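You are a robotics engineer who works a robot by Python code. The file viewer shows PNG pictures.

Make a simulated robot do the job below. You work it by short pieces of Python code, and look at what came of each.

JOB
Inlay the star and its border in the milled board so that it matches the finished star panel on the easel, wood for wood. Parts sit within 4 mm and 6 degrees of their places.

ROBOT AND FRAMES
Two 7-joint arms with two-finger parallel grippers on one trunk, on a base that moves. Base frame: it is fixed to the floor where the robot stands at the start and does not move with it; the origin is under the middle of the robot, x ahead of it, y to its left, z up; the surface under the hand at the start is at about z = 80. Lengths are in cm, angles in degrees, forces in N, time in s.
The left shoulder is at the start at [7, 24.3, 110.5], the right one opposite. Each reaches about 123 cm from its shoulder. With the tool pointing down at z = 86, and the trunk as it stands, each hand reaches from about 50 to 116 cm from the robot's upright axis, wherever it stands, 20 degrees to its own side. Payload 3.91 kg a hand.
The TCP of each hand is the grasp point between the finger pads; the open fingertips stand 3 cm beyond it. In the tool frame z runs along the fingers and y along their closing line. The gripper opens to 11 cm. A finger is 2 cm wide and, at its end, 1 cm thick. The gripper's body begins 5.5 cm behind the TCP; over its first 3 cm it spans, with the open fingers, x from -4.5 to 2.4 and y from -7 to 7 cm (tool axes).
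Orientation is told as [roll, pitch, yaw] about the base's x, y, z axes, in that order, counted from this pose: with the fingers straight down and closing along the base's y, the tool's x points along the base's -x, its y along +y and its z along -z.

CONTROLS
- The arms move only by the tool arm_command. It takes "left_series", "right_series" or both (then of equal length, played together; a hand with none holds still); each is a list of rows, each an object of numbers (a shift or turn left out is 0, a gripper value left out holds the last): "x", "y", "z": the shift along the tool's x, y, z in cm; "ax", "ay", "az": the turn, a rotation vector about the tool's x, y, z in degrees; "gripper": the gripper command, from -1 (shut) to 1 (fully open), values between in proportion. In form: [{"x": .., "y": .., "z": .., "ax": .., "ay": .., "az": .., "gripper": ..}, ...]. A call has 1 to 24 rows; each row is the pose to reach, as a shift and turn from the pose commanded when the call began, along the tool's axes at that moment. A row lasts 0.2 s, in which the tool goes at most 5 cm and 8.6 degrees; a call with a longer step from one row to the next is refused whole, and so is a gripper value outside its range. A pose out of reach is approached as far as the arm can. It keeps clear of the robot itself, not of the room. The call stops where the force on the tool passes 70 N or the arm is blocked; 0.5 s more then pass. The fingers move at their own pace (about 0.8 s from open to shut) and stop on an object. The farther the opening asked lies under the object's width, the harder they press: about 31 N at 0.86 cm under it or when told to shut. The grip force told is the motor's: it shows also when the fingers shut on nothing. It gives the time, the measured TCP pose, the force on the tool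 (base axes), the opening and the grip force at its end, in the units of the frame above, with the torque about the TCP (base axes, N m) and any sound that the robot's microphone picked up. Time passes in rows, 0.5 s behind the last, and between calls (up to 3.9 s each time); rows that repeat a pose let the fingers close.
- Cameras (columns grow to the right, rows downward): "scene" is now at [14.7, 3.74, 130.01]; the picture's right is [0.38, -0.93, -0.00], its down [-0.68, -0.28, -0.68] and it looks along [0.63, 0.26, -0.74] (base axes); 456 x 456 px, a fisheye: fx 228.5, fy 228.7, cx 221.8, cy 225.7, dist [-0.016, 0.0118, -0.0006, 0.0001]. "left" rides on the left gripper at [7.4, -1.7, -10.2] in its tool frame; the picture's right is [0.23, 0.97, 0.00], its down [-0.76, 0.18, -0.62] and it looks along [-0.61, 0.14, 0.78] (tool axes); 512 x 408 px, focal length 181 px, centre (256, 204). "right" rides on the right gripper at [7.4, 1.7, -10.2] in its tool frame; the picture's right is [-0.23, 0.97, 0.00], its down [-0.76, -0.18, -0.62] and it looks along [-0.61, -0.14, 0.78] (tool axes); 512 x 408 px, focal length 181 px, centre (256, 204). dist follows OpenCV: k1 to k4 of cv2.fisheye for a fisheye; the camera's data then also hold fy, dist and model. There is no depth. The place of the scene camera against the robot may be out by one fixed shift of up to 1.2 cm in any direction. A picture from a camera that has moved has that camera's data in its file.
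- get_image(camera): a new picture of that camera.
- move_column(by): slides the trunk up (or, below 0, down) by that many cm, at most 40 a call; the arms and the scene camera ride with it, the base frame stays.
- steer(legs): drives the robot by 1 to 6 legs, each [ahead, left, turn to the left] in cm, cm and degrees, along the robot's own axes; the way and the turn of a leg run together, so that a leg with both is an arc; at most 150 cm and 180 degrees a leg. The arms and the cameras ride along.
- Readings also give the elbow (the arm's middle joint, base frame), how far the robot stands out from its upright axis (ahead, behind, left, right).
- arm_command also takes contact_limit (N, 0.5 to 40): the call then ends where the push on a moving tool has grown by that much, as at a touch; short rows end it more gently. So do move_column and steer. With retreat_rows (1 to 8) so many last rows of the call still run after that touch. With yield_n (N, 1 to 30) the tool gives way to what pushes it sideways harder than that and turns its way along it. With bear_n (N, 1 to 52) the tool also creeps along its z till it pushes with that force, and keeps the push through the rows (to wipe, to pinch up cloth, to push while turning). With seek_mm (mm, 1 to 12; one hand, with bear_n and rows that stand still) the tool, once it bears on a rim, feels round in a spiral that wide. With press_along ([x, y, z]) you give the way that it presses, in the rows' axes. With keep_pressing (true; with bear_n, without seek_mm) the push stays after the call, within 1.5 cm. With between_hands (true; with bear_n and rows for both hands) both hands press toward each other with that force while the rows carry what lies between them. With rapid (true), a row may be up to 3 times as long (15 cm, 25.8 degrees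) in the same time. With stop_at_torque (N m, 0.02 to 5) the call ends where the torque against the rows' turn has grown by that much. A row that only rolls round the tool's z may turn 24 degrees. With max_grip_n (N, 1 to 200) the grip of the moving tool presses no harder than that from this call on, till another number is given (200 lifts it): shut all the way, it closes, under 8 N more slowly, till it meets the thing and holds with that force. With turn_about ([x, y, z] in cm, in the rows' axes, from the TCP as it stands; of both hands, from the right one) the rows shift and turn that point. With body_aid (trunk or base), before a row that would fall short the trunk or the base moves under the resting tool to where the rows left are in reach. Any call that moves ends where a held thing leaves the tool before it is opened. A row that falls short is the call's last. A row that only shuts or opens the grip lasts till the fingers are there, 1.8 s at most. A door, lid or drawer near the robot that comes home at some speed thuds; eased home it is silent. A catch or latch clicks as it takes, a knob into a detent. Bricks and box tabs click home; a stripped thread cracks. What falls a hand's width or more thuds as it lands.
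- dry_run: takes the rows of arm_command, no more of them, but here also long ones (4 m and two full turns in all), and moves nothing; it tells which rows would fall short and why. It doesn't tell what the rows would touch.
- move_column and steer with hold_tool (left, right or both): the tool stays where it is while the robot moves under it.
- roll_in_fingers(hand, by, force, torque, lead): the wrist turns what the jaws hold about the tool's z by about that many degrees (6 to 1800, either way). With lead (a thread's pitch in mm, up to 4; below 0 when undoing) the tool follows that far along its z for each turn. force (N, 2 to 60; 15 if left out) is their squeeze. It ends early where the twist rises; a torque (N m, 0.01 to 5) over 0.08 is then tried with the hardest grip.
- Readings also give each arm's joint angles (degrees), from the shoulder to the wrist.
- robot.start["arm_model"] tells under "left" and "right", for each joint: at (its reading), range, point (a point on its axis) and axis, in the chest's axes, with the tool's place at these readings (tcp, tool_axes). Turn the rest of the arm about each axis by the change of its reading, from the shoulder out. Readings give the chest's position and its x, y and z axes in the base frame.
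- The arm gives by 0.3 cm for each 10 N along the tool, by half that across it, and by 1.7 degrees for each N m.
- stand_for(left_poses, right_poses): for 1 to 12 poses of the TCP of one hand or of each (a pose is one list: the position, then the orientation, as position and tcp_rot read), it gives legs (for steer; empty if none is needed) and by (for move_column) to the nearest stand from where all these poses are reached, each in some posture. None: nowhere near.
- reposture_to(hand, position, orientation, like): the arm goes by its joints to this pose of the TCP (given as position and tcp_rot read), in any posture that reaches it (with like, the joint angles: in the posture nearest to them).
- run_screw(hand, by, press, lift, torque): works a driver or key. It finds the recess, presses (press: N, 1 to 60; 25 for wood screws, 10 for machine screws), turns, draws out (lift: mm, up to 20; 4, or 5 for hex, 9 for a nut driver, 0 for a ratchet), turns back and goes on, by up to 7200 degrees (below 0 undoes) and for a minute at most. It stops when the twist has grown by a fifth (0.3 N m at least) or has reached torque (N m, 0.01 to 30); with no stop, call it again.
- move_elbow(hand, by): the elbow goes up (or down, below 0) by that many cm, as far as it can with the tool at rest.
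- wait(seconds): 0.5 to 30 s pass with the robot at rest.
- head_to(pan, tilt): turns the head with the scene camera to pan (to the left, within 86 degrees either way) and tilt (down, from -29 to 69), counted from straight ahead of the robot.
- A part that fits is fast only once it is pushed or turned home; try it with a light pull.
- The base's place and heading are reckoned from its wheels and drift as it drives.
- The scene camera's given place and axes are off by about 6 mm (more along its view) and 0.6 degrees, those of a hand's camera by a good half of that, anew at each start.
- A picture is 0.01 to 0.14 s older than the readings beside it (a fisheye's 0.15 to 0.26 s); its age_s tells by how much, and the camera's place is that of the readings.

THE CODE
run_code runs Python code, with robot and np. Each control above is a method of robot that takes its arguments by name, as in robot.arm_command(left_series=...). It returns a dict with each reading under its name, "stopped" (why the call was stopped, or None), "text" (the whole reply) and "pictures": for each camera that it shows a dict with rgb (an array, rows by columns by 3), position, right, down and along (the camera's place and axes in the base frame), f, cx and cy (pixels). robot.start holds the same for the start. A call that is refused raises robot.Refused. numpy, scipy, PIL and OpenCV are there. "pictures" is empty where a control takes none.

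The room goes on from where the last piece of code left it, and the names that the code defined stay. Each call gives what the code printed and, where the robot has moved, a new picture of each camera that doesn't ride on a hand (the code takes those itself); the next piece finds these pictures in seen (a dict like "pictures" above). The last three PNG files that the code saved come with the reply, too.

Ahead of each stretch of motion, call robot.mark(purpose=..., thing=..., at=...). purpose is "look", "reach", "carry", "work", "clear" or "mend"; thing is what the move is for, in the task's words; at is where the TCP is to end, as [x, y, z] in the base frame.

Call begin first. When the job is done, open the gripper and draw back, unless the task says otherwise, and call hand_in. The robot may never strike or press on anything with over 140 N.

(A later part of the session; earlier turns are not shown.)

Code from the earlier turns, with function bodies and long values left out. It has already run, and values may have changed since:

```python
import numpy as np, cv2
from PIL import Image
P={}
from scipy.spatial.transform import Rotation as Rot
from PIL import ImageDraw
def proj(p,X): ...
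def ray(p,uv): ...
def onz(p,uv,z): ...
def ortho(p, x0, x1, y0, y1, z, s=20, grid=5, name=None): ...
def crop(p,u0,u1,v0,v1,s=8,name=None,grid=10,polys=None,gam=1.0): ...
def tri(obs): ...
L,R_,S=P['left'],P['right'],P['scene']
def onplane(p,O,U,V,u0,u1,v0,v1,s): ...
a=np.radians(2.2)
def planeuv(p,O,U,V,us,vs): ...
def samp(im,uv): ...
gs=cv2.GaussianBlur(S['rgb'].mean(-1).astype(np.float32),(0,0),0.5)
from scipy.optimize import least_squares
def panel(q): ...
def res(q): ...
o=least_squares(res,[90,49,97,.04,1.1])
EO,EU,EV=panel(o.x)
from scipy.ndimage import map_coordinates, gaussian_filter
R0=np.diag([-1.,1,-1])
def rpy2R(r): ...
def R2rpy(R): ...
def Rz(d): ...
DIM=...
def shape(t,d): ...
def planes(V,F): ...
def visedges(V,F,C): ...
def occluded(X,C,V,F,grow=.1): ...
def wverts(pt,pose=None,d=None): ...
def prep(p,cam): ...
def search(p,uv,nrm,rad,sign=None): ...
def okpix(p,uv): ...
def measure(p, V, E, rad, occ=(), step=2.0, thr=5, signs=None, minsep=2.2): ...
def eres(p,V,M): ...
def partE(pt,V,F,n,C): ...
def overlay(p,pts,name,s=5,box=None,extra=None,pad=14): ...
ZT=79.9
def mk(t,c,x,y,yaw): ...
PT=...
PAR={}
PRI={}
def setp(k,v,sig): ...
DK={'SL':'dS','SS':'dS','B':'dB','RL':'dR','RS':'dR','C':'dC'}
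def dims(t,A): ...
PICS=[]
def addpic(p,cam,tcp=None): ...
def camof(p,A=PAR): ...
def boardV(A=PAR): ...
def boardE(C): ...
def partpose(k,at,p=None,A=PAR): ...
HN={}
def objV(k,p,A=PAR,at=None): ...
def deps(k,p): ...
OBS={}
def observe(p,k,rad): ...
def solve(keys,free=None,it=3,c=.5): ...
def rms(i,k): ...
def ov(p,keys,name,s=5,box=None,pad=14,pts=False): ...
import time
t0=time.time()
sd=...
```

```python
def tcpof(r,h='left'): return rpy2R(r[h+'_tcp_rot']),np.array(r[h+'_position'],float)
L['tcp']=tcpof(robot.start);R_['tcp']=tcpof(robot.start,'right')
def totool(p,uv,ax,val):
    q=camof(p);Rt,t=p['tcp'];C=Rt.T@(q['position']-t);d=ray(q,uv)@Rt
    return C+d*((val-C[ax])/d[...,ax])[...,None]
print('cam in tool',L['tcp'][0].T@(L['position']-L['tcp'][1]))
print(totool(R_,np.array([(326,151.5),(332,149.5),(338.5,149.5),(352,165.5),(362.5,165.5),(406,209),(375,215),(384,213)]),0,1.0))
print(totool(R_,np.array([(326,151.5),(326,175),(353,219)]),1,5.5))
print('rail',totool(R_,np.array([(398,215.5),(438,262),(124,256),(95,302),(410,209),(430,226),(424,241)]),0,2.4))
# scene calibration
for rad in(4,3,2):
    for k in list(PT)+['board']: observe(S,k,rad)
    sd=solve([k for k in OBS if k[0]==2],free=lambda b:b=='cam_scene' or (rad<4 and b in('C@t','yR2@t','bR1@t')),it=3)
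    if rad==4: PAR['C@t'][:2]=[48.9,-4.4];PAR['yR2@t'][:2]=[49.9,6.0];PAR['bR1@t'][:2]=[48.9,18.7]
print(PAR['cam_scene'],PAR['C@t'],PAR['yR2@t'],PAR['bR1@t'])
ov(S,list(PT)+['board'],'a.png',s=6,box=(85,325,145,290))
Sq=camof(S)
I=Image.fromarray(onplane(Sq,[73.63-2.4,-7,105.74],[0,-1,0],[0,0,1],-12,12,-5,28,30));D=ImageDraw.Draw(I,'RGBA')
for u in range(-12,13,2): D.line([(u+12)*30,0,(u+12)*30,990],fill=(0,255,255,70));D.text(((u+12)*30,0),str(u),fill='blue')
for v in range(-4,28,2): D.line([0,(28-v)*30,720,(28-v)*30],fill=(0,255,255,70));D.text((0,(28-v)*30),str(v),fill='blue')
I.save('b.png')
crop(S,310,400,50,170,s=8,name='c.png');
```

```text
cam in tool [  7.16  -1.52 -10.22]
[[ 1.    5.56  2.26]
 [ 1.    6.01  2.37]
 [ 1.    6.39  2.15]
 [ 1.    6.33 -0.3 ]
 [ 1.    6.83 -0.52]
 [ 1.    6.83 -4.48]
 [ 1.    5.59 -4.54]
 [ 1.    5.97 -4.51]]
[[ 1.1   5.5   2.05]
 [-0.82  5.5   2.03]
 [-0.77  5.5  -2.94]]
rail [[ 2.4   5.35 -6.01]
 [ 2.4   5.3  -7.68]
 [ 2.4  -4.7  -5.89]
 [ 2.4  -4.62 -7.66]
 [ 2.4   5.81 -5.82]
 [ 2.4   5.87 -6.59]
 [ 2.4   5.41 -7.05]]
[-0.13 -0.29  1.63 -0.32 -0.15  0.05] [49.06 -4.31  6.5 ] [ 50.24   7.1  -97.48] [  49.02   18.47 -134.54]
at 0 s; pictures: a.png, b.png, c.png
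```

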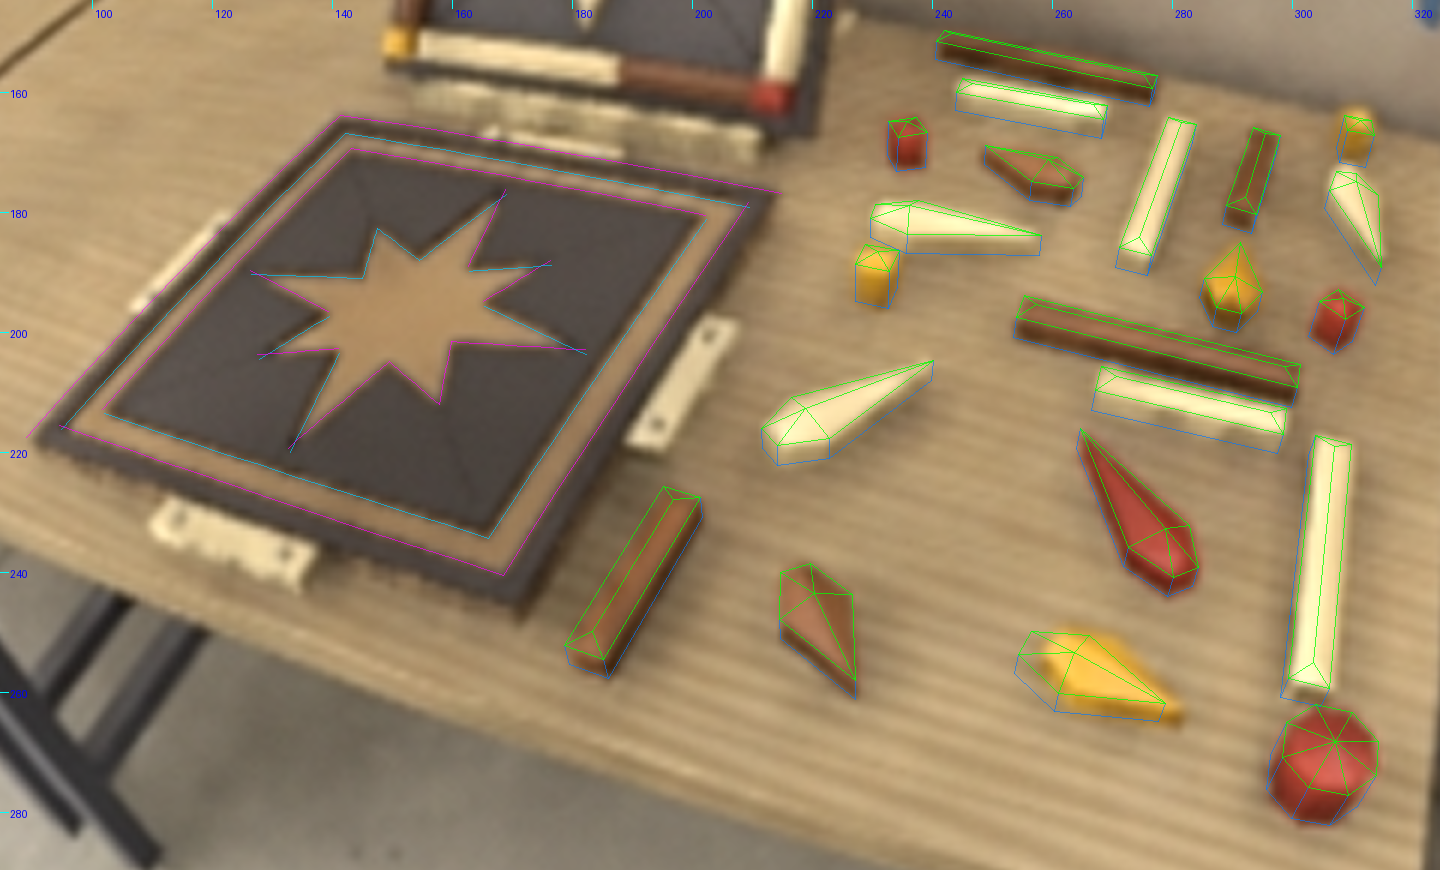

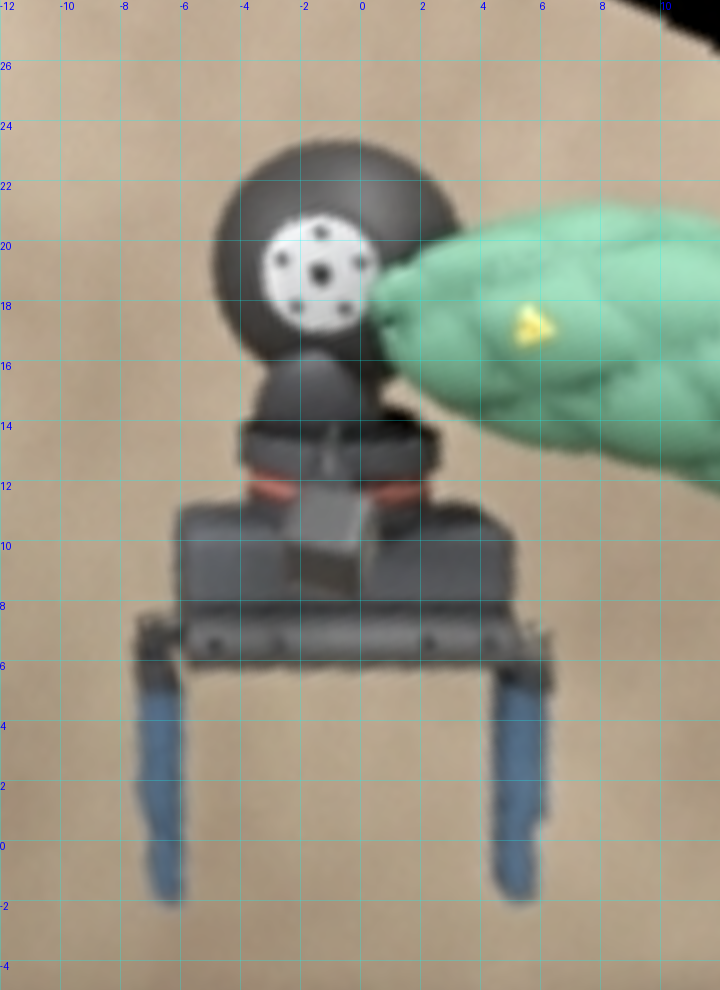

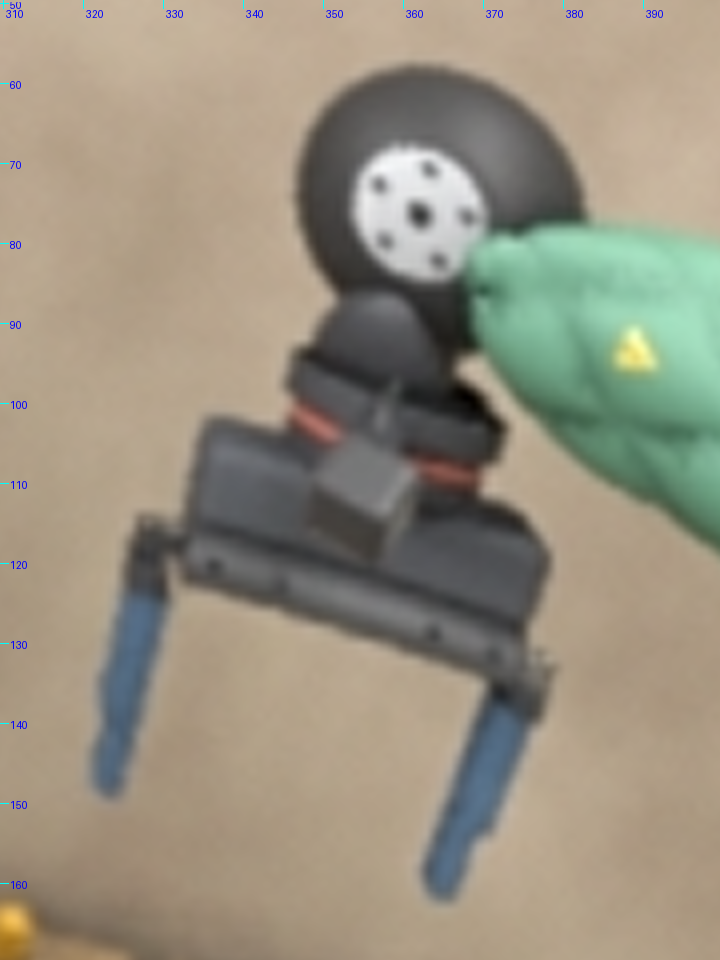

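```python
from scipy.ndimage import gaussian_filter1d
# pose = [x,y,z,yaw,tx,ty]  (tilt as base-frame rotation vector, deg)
def PR(q): return Rot.from_rotvec([q[4],q[5],0],degrees=True).as_matrix()@Rz(q[3])@R0
def R2q(Rm,p,near=0):
    M=Rm@R0.T; z=M[:,2]; ax=np.cross([0,0,1],z); s=np.linalg.norm(ax); rv=ax/max(s,1e-12)*np.arctan2(s,z[2])
    Y=Rot.from_rotvec(rv).as_matrix().T@M; yaw=np.degrees(np.arctan2(Y[1,0],Y[0,0])); yaw+=360*round((near-yaw)/360)
    return np.r_[p,yaw,np.degrees(rv[:2])]
CMD={h:R2q(*tcpof(robot.start,h)) for h in('left','right')}
GW={'left':11.,'right':11.}
def g_of(w): return float(np.clip(w/5.5-1,-1,1))
def rows_of(q0,Q,W=None):
    Rs=PR(q0);rows=[];prev=np.zeros(3)
    for n,q in enumerate(Q):
        d=Rs.T@(q[:3]-q0[:3]); rv=Rot.from_matrix(Rs.T@PR(q)).as_rotvec(degrees=True)
        nn=np.linalg.norm(rv)
        if nn>1:
            alt=rv*(1-360/nn)
            if np.linalg.norm(alt-prev)<np.linalg.norm(rv-prev): rv=alt
        prev=rv
        r=dict(zip(('x','y','z','ax','ay','az'),[round(float(v),4) for v in np.r_[d,rv]]))
        if W is not None and W[n] is not None: r['gripper']=round(g_of(W[n]),4)
        rows.append(r)
    return rows
def path(keys,vmax=4.5,wmax=7.8,rnd=1.6,nmin=3,acc=.45):
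    K=np.array(keys,float); met=lambda d:np.maximum(np.linalg.norm(d[...,:3],axis=-1),np.linalg.norm(d[...,3:],axis=-1)*vmax/wmax)
    s=np.r_[0,np.cumsum(met(np.diff(K,axis=0)))+1e-9]; n=max(int(s[-1]/.05),20); u=np.linspace(0,s[-1],n)
    D=np.stack([np.interp(u,s,K[:,i]) for i in range(6)],1)
    if len(K)>2 and rnd:
        m=n-1; E=np.r_[2*D[0]-D[m:0:-1],D,2*D[-1]-D[-2::-1]]; D=gaussian_filter1d(E,rnd/(u[1]-u[0]),axis=0,truncate=3)[m:m+n]
    s=np.r_[0,np.cumsum(met(np.diff(D,axis=0)))]
    N=nmin
    while True:
        k=np.arange(N); v=np.minimum(1,np.minimum((k+.8)*acc,(N-k-.4)*acc*.8)); v*=s[-1]/v.sum()
        if v.max()<=vmax: break
        N+=1
    t=np.cumsum(v); Q=np.stack([np.interp(t,s,D[:,i]) for i in range(6)],1); Q[-1]=K[-1]; return Q
def up(q,h): q=np.array(q,float);q[2]+=h;return q
def dry(q,h='left',via=()):
    r=robot.dry_run(**{h+'_series':rows_of(CMD[h],[np.array(v,float) for v in list(via)+[q]])}); return r['text']
for nm,q in [('yB1',[71.3,24,83.2,4,0,0]),('C',[49,-4.3,83.2,0,0,0]),('C-45',[49,-4.3,83.2,-45,0,0]),('yR2',[50,6,83.2,-100,0,0]),('yR2b',[50,6,83.2,80,0,0]),('yB2',[98,-.3,83.2,11,0,-18]),('bL2',[98.6,21.7,83.2,-89,0,-18]),('bL2b',[98.6,21.7,83.2,91,0,-18]),('cR3',[89,-1.5,83.2,18,0,0]),('SW',[45,61,84.2,2,0,0]),('NW',[73,62.5,84.2,2,0,0]),('SE',[46,33,84.2,92,0,0]),('S',[46,53,84.2,-88,0,0])]:
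    print(nm,dry(q))
print(dry([52,-33,106,0,0,0],'right'))
```

```text
yB1 every row is in reach
C every row is in reach
C-45 every row is in reach
yR2 every row is in reach
yR2b every row is in reach
yB2 every row is in reach
bL2 every row is in reach
bL2b every row is in reach
cR3 every row is in reach
SW every row is in reach
NW every row is in reach
SE every row is in reach
S every row is in reach
every row is in reach
at 0 s; pictures: scene
```

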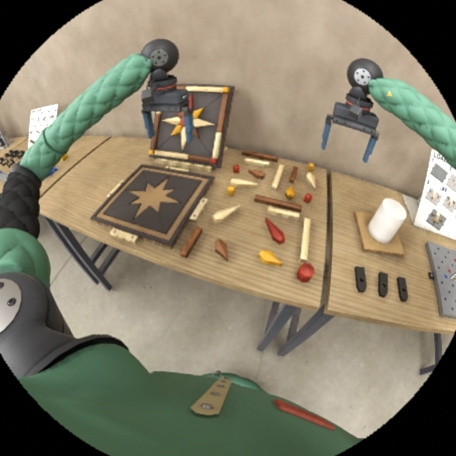

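```python
LAST={}
def brief(r):
    print('t',r['clock'],'stop',r['stopped'],'pos',r['left_position'],r['left_tcp_rot'],'F',r['left_contact_force'],'T',r['left_torque'],'w',r['left_gripper_width'],r['left_gripper_force'],'\n   j',r['left_joint angles'],'elb',r['left_elbow'])
    for ln in r['text'].split('\n'):
        if ln.split(':')[0] not in r or 'sound' in ln: print('   |',ln)
def run(Q,W=None,extra={},**kw):
    global LAST
    Q=list(Q)
    r=robot.arm_command(left_series=rows_of(CMD['left'],Q,W),**extra,**kw); LAST=r
    if r['stopped']: CMD['left']=R2q(*tcpof(r),near=Q[-1][3])
    else: CMD['left']=np.array(Q[-1],float)
    if W is not None and W[-1] is not None: GW['left']=W[-1]
    brief(r); print('   meas-cmd',R2q(*tcpof(r),near=Q[-1][3])-Q[-1]); return r
def snap():
    p=robot.get_image(camera='left')['pictures']['left']; p=addpic(p,'left',tcpof(LAST)); p['w']=LAST['left_gripper_width']
    Rt,t=p['tcp']; print('pic',p['id'],'cam in tool',Rt.T@(p['position']-t),(Rt.T@p['along']).round(4).tolist(),(Rt.T@p['right']).round(4).tolist()); return p
def fitpic(p,keys=None,rads=(4,2.5,2),free=None):
    keys=keys or list(PT)+['board']
    for rad in rads:
        for k in keys: observe(p,k,rad)
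        ks=[k for k in OBS if PICS[k[0]]['cam']!='scene']
        sd=solve(ks,free=free,it=2)
    print({k:rms(p['id'],k) for k in keys if (p['id'],k) in OBS}); return sd
PAR['yR2@t'][:]=[50.1,5.9,-98]
v=PAR['yB1@t']; q=np.array([v[0],v[1],88.5,v[2],0,0])
robot.mark(purpose='reach',thing='yellow corner block',at=[v[0],v[1],83.8])
Q=path([CMD['left'],up(q,4),q],rnd=2.5)
qr=np.array([52,-33,106.,0,0,0]); n=len(Q); s=(1-np.cos(np.pi*np.arange(1,n+1)/n))/2; QR=CMD['right']+s[:,None]*(qr-CMD['right'])
print(n,np.linalg.norm(np.diff(QR[:,:3],axis=0),axis=1).max())
if np.linalg.norm(np.diff(QR[:,:3],axis=0),axis=1).max()>4.8:
    Q=path([CMD['left'],up(q,4),q],rnd=2.5,nmin=12);n=len(Q); s=(1-np.cos(np.pi*np.arange(1,n+1)/n))/2; QR=CMD['right']+s[:,None]*(qr-CMD['right'])
r=run(Q,[4.0]*n,extra=dict(right_series=rows_of(CMD['right'],QR))); CMD['right']=qr
print(r['text'])
p=snap(); ov(p,list(PT)+['board'],'a.png',s=3,box=(0,512,0,300));
```

```text
8 6.4715505182738955
t 3.6 stop None pos [71.31, 24.03, 88.86] [0.0, 0.1, 4.3] F [0.2, 0.3, 0.1] T [0.04, 0.0, 0.02] w 3.98 0.1 
   j [71.1, 51.3, -68.8, 113.2, 81.3, -100.1, 63.1] elb [42.0, 64.28, 100.14]
   meas-cmd [ 0.01 -0.04  0.36  0.09 -0.01  0.1 ]
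clock: 3.6
left_position: [71.31, 24.03, 88.86]
left_tcp_rot: [0.0, 0.1, 4.3]
left_contact_force: [0.2, 0.3, 0.1]
left_torque: [0.04, 0.0, 0.02]
left_gripper_width: 3.98
left_gripper_force: 0.1
left_joint angles: [71.1, 51.3, -68.8, 113.2, 81.3, -100.1, 63.1]
left_elbow: [42.0, 64.28, 100.14]
right_position: [51.91, -32.94, 106.04]
right_tcp_rot: [0.0, 0.1, 0.0]
right_contact_force: [-0.6, 0.1, -0.8]
right_torque: [0.02, -0.02, -0.03]
right_gripper_width: 10.99
right_gripper_force: 0.1
right_joint angles: [96.4, 72.7, -76.3, 134.5, -74.8, 102.5, -116.3]
right_elbow: [26.19, -74.97, 113.54]
left joints allow a turn about the tool's z of: [230.0, -110.0]
right joints allow a turn about the tool's z of: [290.0, -50.0]
trunk travel left (down, up): [-55.0, 39.0]
robot x, y, heading: [-0.24, 0.15, -0.0]
stands out: [77.3, 27.0, 73.4, 83.3]
chest position: [0.78, 0.14, 110.52]
chest axes: [[1.0, 0.0, -0.0078], [0.0, 1.0, 0.0008], [0.0078, -0.0008, 1.0]]
head pan, tilt: [22.2, 46.9]
pic 3 cam in tool [  7.32  -1.72 -10.13] [-0.6072, 0.1421, 0.7817] [0.2256, 0.9743, -0.0017]
at 4 s; pictures: scene, a.png
```

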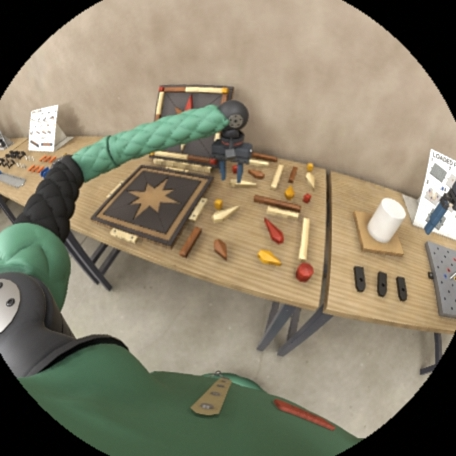

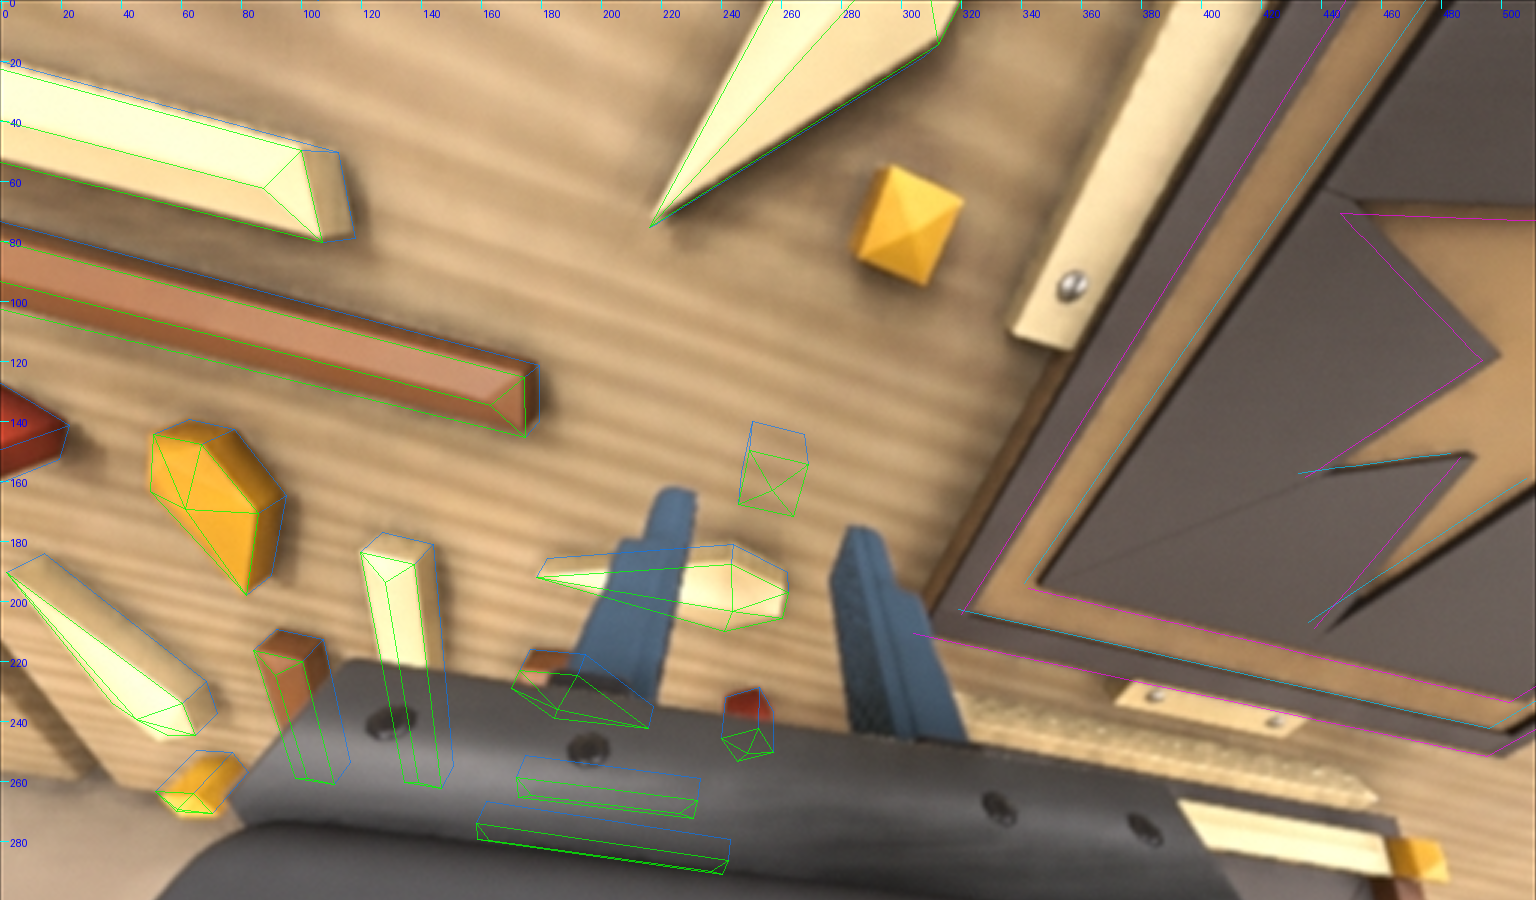

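```python
print(onz(camof(p),(303,76),83.15))
s2=seen['scene']
print({k:v for k,v in s2.items() if k!='rgb'})
x=onz(camof(p),(303,76),83.15)
setp('yB1@t2',[x[0],x[1],4],[2,2,20]);PT['yB1']['at']='t2';p['state']['yB1']='t2'
s2=addpic(s2,'scene')
ov(s2,list(PT),'b.png',s=5,box=(85,325,75,290))
PAR['board'][2]=81.7
for rad in(7,5,3):
    observe(p,'board',rad); solve([(0,'board'),(3,'board')],free=lambda b:b in('board','bdim'))
sd=fitpic(p,rads=(4,3,2))
for k in ['cam_left','cam_right','zt','board','bdim','dS','dB','dR','yB1@t2','pic0','pic3']: print(k,PAR[k],sd[k])
ov(p,list(PT)+['board'],'a.png',s=3,box=(0,512,0,300));
```

```text
[63.86 25.15 83.15]
{'position': array([ 14.53,   3.38, 130.13]), 'right': array([ 0.38, -0.93, -0.  ]), 'down': array([-0.68, -0.28, -0.68]), 'along': array([ 0.63,  0.26, -0.74]), 'f': 228.5, 'cx': 221.8, 'cy': 225.7, 'fy': 228.7, 'dist': array([-0.02,  0.01, -0.  ,  0.  ]), 'model': 'fisheye', 'age_s': 0.216}
{'bL1': (0.13, 272), 'cL1': (0.18, 33), 'cS1': (0.24, 157), 'rB2': (0.1, 29), 'yB1': (0.17, 76), 'cR1': (0.14, 138), 'cR2': (0.23, 47), 'cR3': (0.17, 59), 'bR2': (0.39, 13), 'yR1': (0.16, 88), 'board': (0.11, 357)}
cam_left [-0.01 -0.05 -0.03  0.01 -0.38 -0.02] [0.18 0.18 0.17 0.08 0.1  0.12]
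cam_right [ 0.05  0.04  0.07 -0.11 -0.31  0.13] [0.18 0.18 0.18 0.19 0.19 0.17]
zt [80.11] [0.19]
board [59.72 47.66 81.68  2.18] [0.19 0.18 0.18 0.14]
bdim [ 0.37 16.16 14.71 12.77 11.69  8.67  4.53 22.43] [0.03 0.04 0.03 0.03 0.12 0.13 0.03 0.26]
dS [15.45  9.94  1.92  1.44  0.37  0.97] [0.08 0.06 0.01 0.03 0.03 0.07]
dB [1.89 2.6  0.46] [0.02 0.06 0.13]
dR [ 2.24  0.73  1.71  7.52  4.34  1.44  0.85 -0.36 -0.12] [0.05 0.03 0.01 0.06 0.09 0.03 0.06 0.34 0.3 ]
yB1@t2 [63.99 25.24 -1.53] [0.17 0.18 0.88]
pic0 [-0.   -0.01 -0.01  0.02  0.02  0.01] [0.03 0.03 0.03 0.05 0.05 0.04]
pic3 [ 0.    0.01  0.01 -0.02 -0.04 -0.01] [0.03 0.03 0.03 0.05 0.05 0.04]
at 4 s; pictures: b.png, a.png
```

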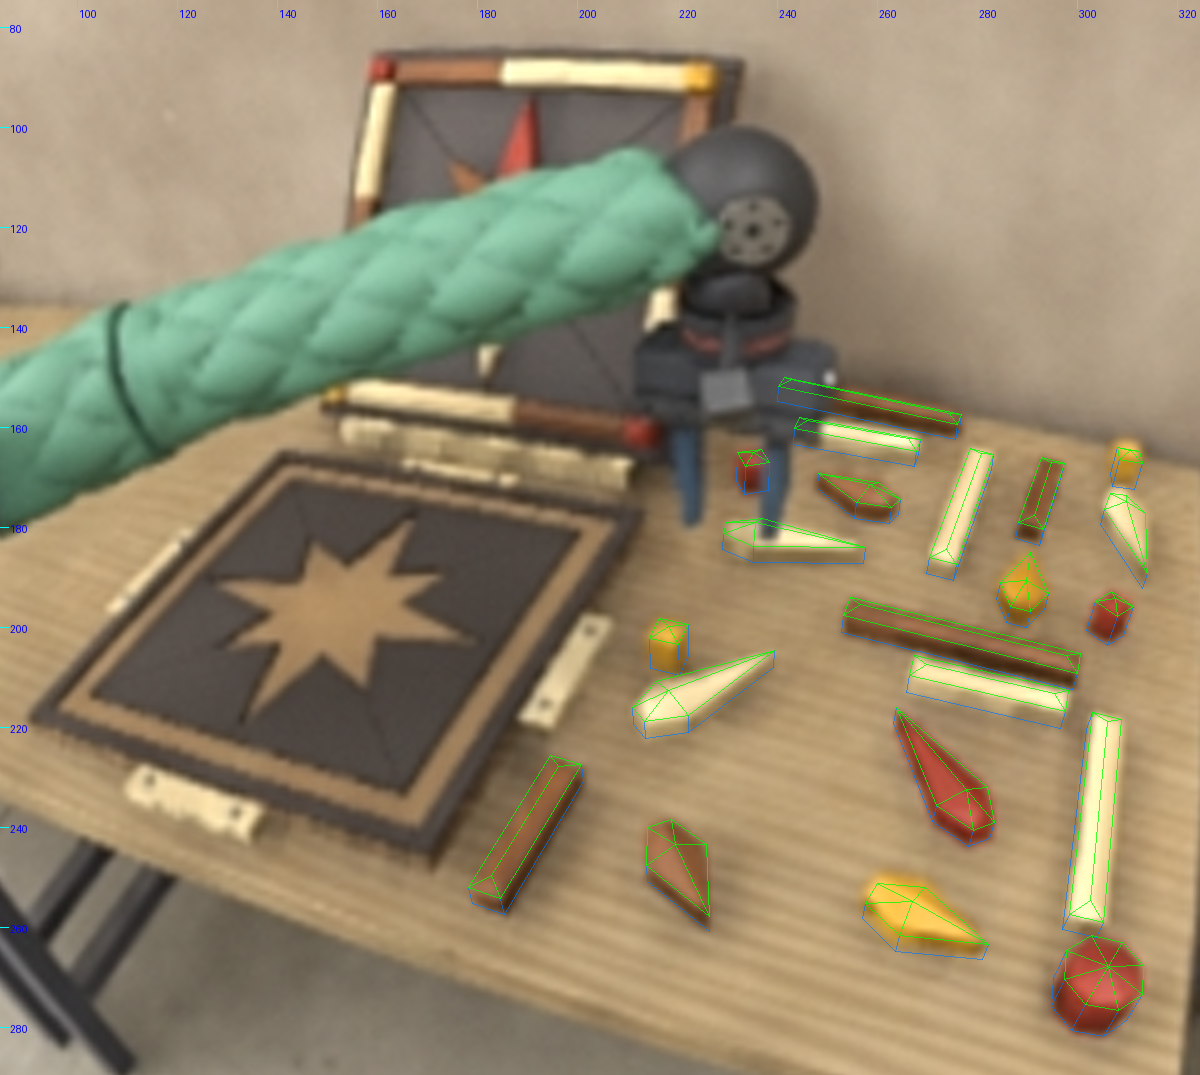

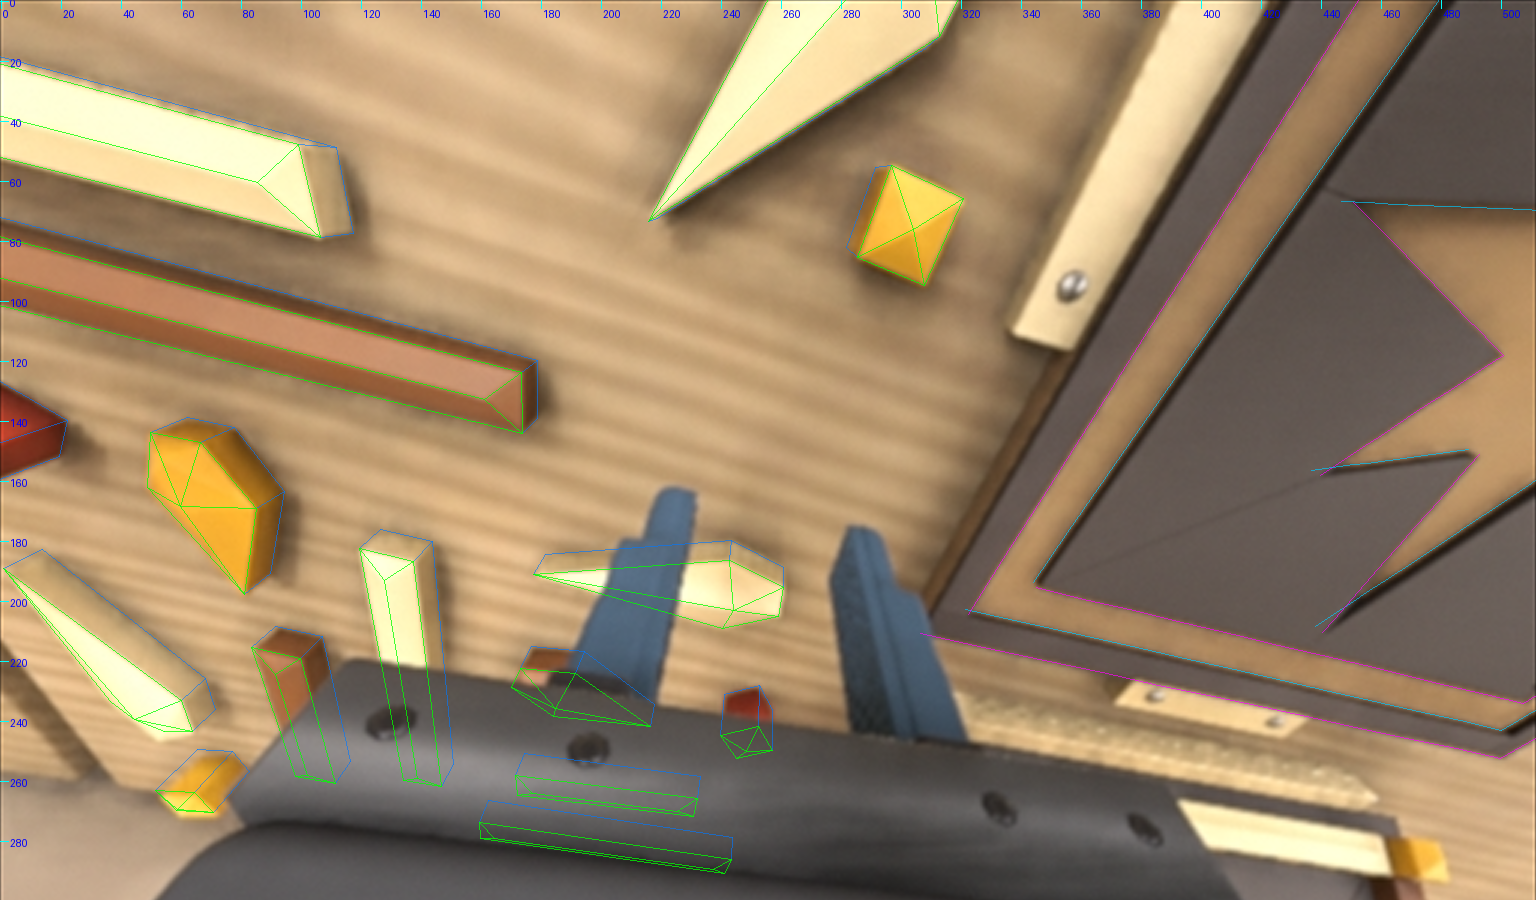

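```python
crop(p,30,200,100,210,s=8,name='a.png',gam=.7)
crop(p,290,512,120,260,s=6,name='b.png',gam=.7)
crop(R_,430,500,20,150,s=9,name='c.png',gam=.7)
print(totool(p,np.array([(231.5,163.5),(225,162),(218,164),(213,179),(206,179)]),0,1.0))
print(totool(p,np.array([(282,176),(287,174.5),(293,177),(299,195),(306,198)]),0,1.0))
print(totool(p,np.array([(282,176),(276,192)]),1,2.0))
```

```text
[[ 1.   -2.23  2.37]
 [ 1.   -2.72  2.4 ]
 [ 1.   -3.16  1.87]
 [ 1.   -3.12 -0.22]
 [ 1.   -3.53 -0.37]]
[[ 1.    1.7   2.04]
 [ 1.    2.16  2.46]
 [ 1.    2.62  2.25]
 [ 1.    2.66 -0.15]
 [ 1.    3.12 -0.35]]
[[ 0.44  2.    3.12]
 [-1.27  2.    3.19]]
at 4 s; pictures: a.png, b.png, c.png
```

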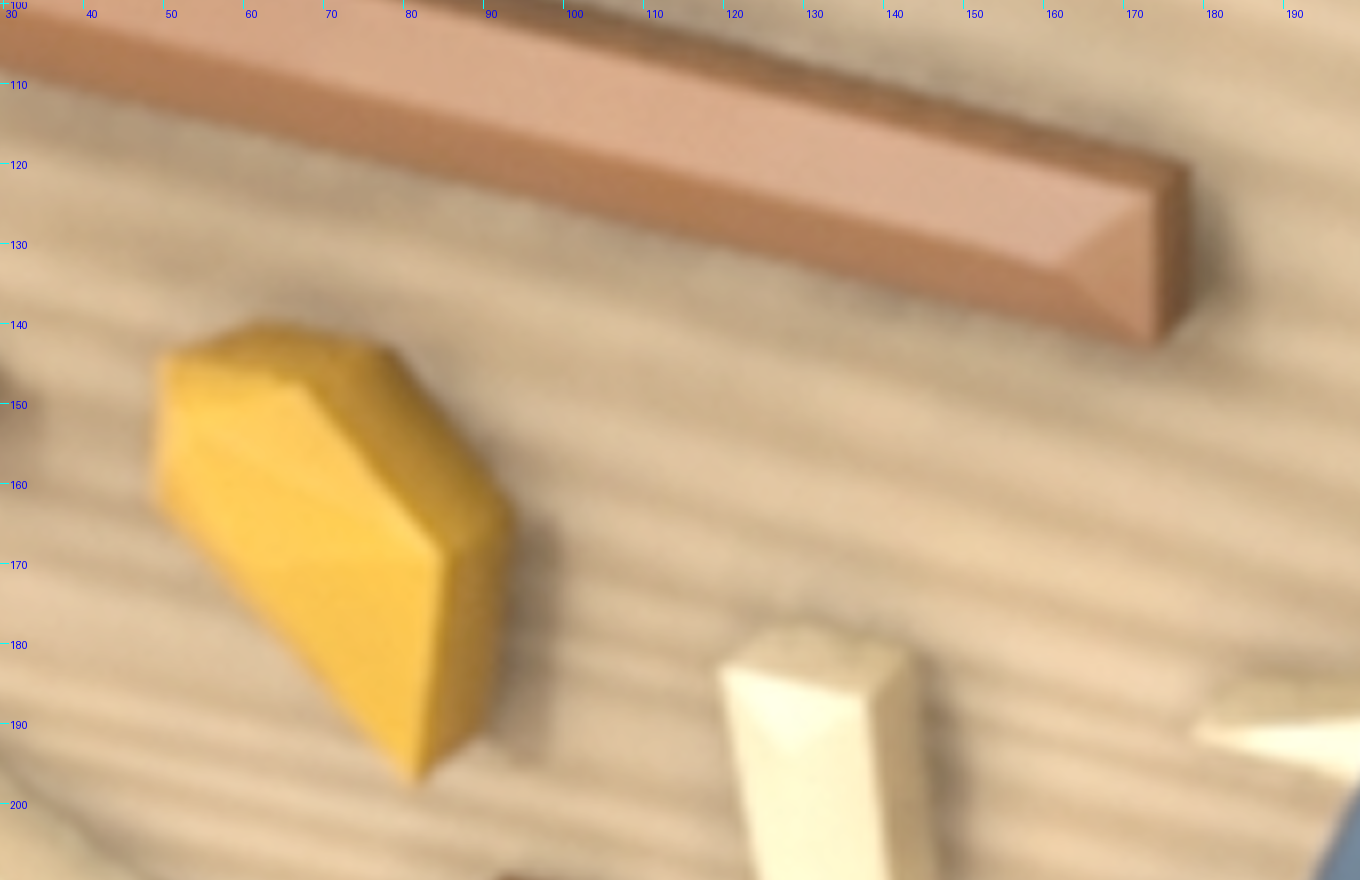

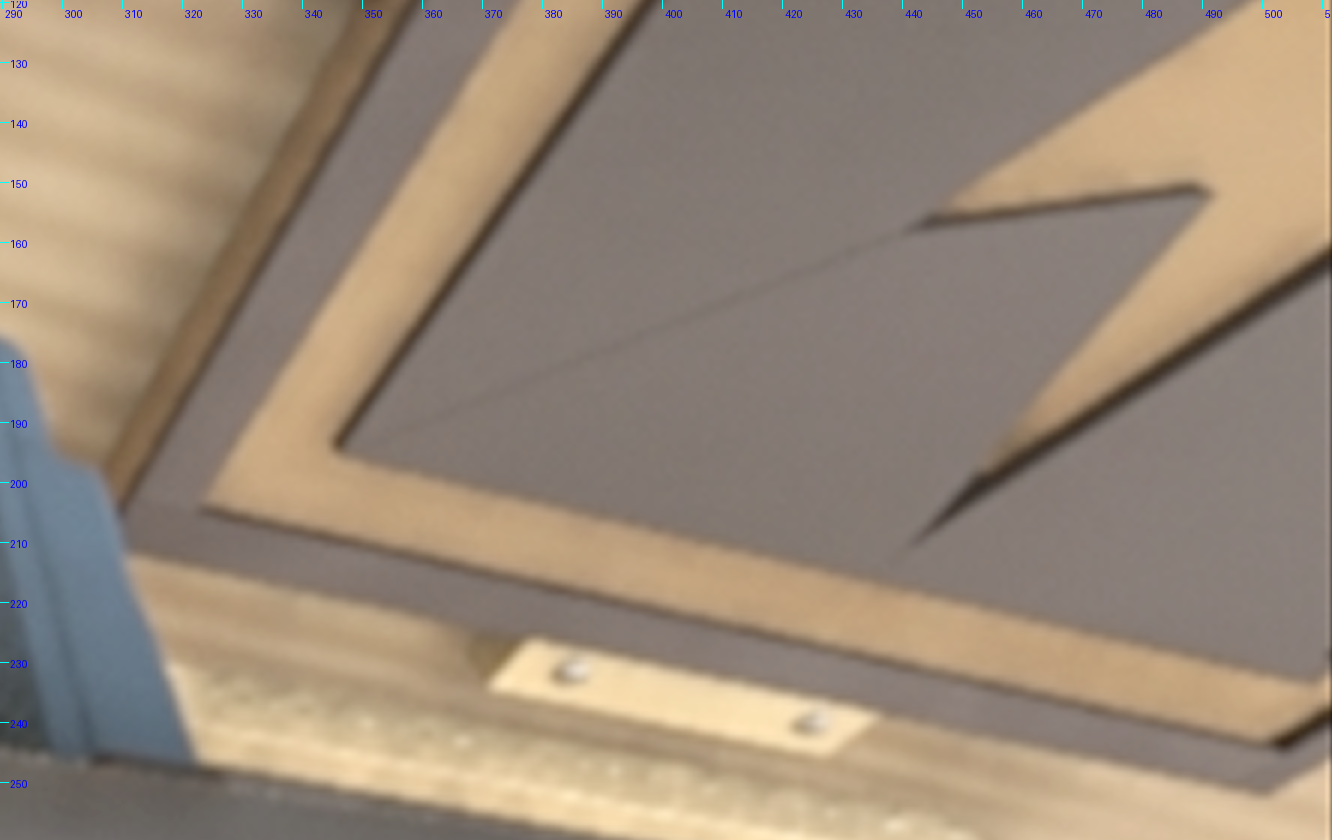

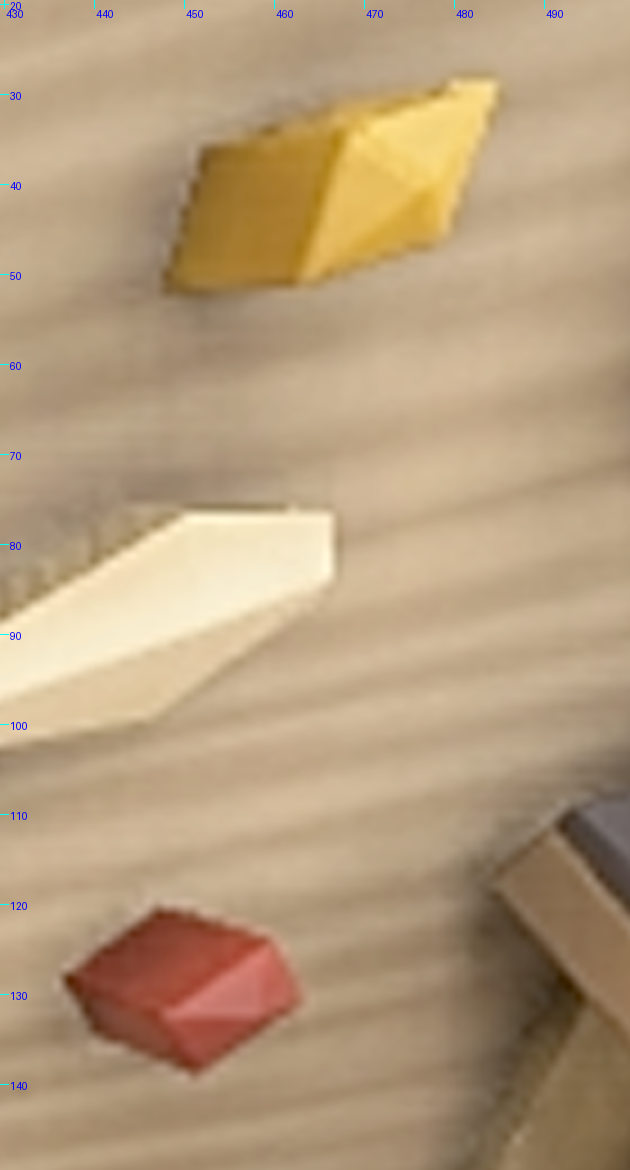

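```python
CN=np.array([7.4,-1.7,-10.2]); _r=np.array([.227,.974,0]);_r/=np.linalg.norm(_r);_a=np.array([-.6068,.1414,.7822]);_a-=_r*(_a@_r);_a/=np.linalg.norm(_a)
MN=np.stack([_r,np.cross(_a,_r),_a],1)
def toolfromcam(p):
    Rt=np.stack([p['right'],p['down'],p['along']],1)@MN.T; Rt=Rot.from_matrix(Rt).as_matrix(); return Rt,p['position']-Rt@CN
for i in(0,3):
    PICS[i]['tcp_read']=PICS[i]['tcp']; PICS[i]['tcp']=toolfromcam(PICS[i]); print(R2q(*PICS[i]['tcp']),R2q(*PICS[i]['tcp_read']))
PICS[0]['w']=11.0
# finger outline as a model: inner front edge, outer front edge of the thin end
setp('fing',[1.0,0.,0.95,2.45],[.04,.05,.1,.2])  # half width, gap offset, thickness, tip
def fingV(p,A=PAR):
    hx,go,th,tip=A['fing'];w=p['w']/2+go;V=[]
    for s in(-1,1): V+=[(hx,s*w,1.9),(hx,s*w,-4.),(-hx,s*w,1.9),(-hx,s*w,-1.5)]
    Rt,t=p['tcp'];return np.array(V)@Rt.T+t
def show_f(p,name,box=(190,330,140,260),s=8):
    q=camof(p);UV=proj(q,fingV(p));return crop(p,*box,s=s,name=name,polys=[(UV[[i,i+1]],(255,255,0,255)) for i in(0,2,4,6)],gam=.7)
show_f(p,'a.png');show_f(L,'b.png',box=(110,380,140,270),s=5)
# board: top edges only
for key in [(0,'board'),(3,'board')]:
    M=OBS[key];r=eres(camof(PICS[key[0]]),boardV(),M)/M[:,7]; 
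    print(key,[(int(i),int((M[:,0]==i).sum()),round(float(np.median(r[M[:,0]==i])),2)) for i in np.unique(M[:,0])])
sav={k:v.copy() for k,v in PAR.items()}; so=dict(OBS)
for key in [(0,'board'),(3,'board')]: OBS[key]=OBS[key][OBS[key][:,0]<28]
sd=solve([k for k in OBS if PICS[k[0]]['cam']!='scene']);print(PAR['bdim'],sd['bdim'],PAR['board'])
```

```text
[ 60.96  37.84 106.49   0.01  -0.08   0.03] [ 60.71  37.66 106.47  -0.1    0.     0.1 ]
[71.4  24.03 88.79  4.22  0.1   0.09] [71.31 24.03 88.86  4.3  -0.01  0.1 ]
(0, 'board') [(0, 32, 0.1), (1, 70, 0.05), (2, 20, -0.02), (3, 57, -0.02), (8, 30, 0.1), (9, 55, -0.02), (10, 55, -0.04), (11, 56, 0.05), (16, 8, 0.3), (18, 7, 0.07), (20, 14, -0.04), (22, 8, -0.08), (23, 11, 0.31), (25, 6, -0.15), (27, 8, -0.21), (32, 32, 0.06), (33, 64, 0.04), (34, 38, 0.05), (35, 62, 0.09), (40, 8, -0.01), (41, 5, -0.17), (42, 5, -0.01), (43, 9, -0.07), (45, 8, 0.03), (47, 14, 0.02), (49, 7, 0.14), (52, 10, -0.12), (54, 5, -0.03)]
(3, 'board') [(0, 60, 0.05), (1, 3, -0.23), (7, 40, -0.14), (8, 55, -0.0), (9, 1, 0.11), (24, 17, -0.03), (25, 17, 0.06), (27, 15, 0.21), (32, 60, 0.07), (33, 3, -0.34), (39, 44, 0.03), (40, 21, -0.12), (51, 8, -0.13), (54, 13, 0.0)]
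[ 0.4  16.14 14.74 12.75 11.71  8.72  4.53 22.32] [0.3  0.04 0.03 0.03 0.14 0.16 0.04 0.31] [59.7  47.67 81.75  2.21]
at 4 s; pictures: a.png, b.png
```

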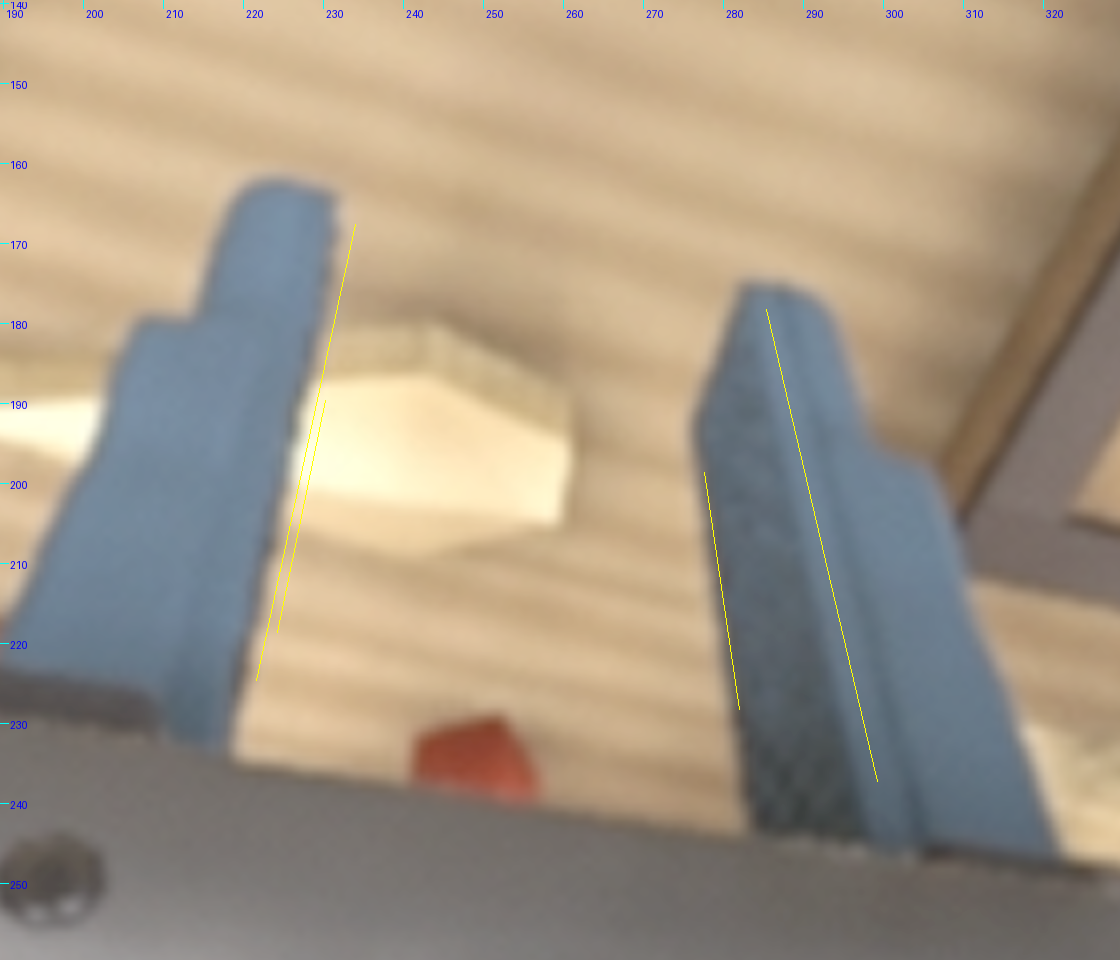

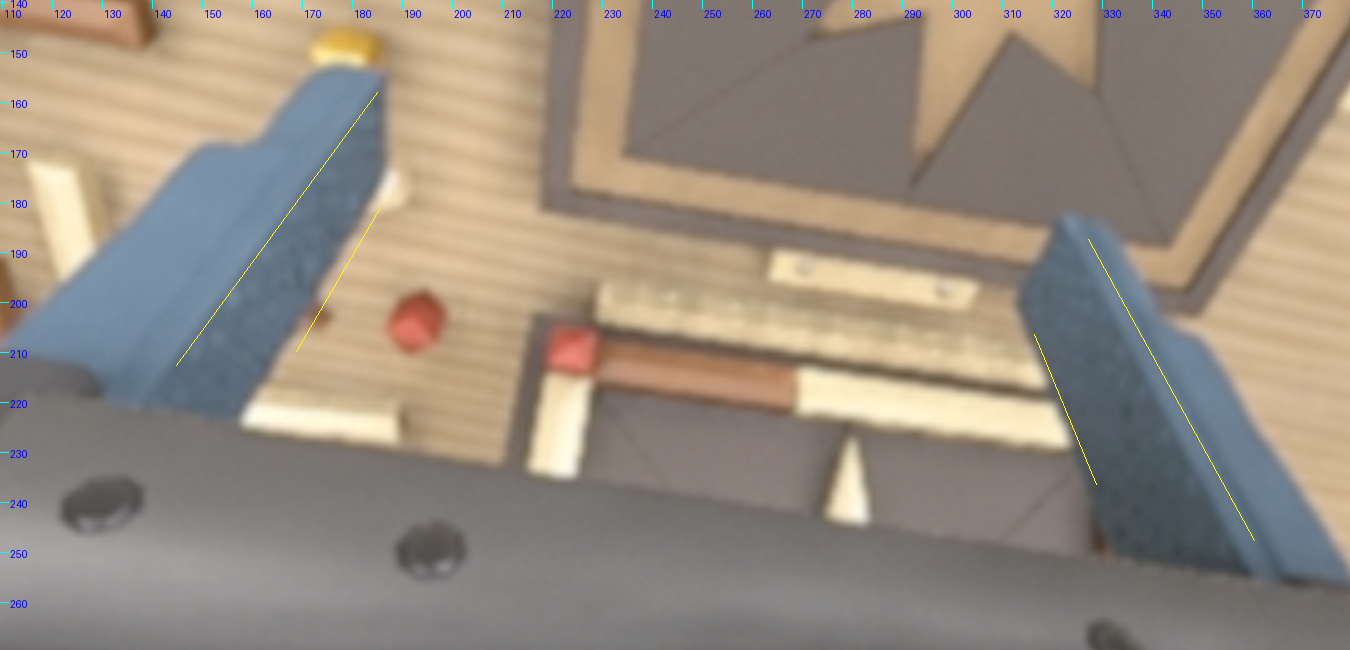

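```python
setp('fing',[0.95,0.,2.45],[.08,.05,.3])
def fingV(p,A=PAR):
    hx,go,tip=A['fing'];w=p['w']/2+go;V=[]
    for s in(-1,1): V+=[(hx,s*w,tip-.3),(hx,s*w,-4.),(-hx,s*w,tip-.3),(-hx,s*w,-1.8),(hx-.2,s*w,tip),(-hx+.2,s*w,tip)]
    Rt,t=p['tcp'];V=np.array(V)@Rt.T+t
    c=A[f'pic{p["id"]}'];M=np.stack([p['right'],p['down'],p['along']],1); dR=M@Rot.from_rotvec(c[3:6],degrees=True).as_matrix()@M.T
    return p['position']+M@c[:3]+(V-p['position'])@dR.T
_objV0=objV;_deps0=deps;_observe0=observe
def objV(k,p,A=PAR,at=None): return (fingV(p,A),None,None) if k=='fing' else _objV0(k,p,A,at)
def deps(k,p): return ['cam_left','fing'] if k=='fing' else _deps0(k,p)
def observe(p,k,rad):
    if k=='fing':
        q=camof(p);q['mask']=np.zeros_like(p['mask']);E=[(0,1,.7),(6,7,.7),(8,9,.7),(10,11,.7)]+([(2,3,.7),(4,5,.7)] if p['w']>7 else [])
        OBS[(p['id'],k)]=measure(q,fingV(p),E,rad,minsep=0,step=3);return
    _observe0(p,k,rad)
    if k=='board' and (p['id'],k) in OBS:
        M=OBS[(p['id'],k)];M[M[:,0]>=28,7]*=.35
def handkeys(): return [k for k in OBS if PICS[k[0]]['cam']!='scene']
for rad in(4,2.5,2):
    for pp in(L,p): observe(pp,'fing',rad);observe(pp,'board',2)
    sd=solve(handkeys())
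for k in ['cam_left','fing','zt','board','bdim','dS','dB','yB1@t2']: print(k,PAR[k],sd[k])
print(rms(0,'fing'),rms(3,'fing'))
def show_f(p,name,box=(190,330,140,260),s=8):
    q=camof(p);UV=proj(q,fingV(p));return crop(p,*box,s=s,name=name,polys=[(UV[[i,i+1]],(255,255,0,255)) for i in range(0,12,2)],gam=.7)
show_f(p,'a.png');show_f(L,'b.png',box=(110,380,140,270),s=5);
```

```text
cam_left [ 0.07 -0.03 -0.12  0.02 -0.2  -0.15] [0.02 0.1  0.12 0.08 0.09 0.11]
fing [0.93 0.   2.65] [0.02 0.02 0.17]
zt [80.14] [0.17]
board [59.58 47.75 81.8   2.37] [0.06 0.05 0.16 0.12]
bdim [ 0.41 16.14 14.73 12.76 11.69  8.67  4.53 22.31] [0.05 0.04 0.03 0.03 0.13 0.15 0.04 0.29]
dS [15.46  9.94  1.92  1.45  0.37  0.97] [0.08 0.05 0.01 0.03 0.03 0.07]
dB [1.9  2.6  0.46] [0.02 0.06 0.13]
yB1@t2 [63.92 25.34 -1.31] [0.05 0.04 0.88]
(0.22, 79) (0.34, 53)
at 4 s; pictures: a.png, b.png
```

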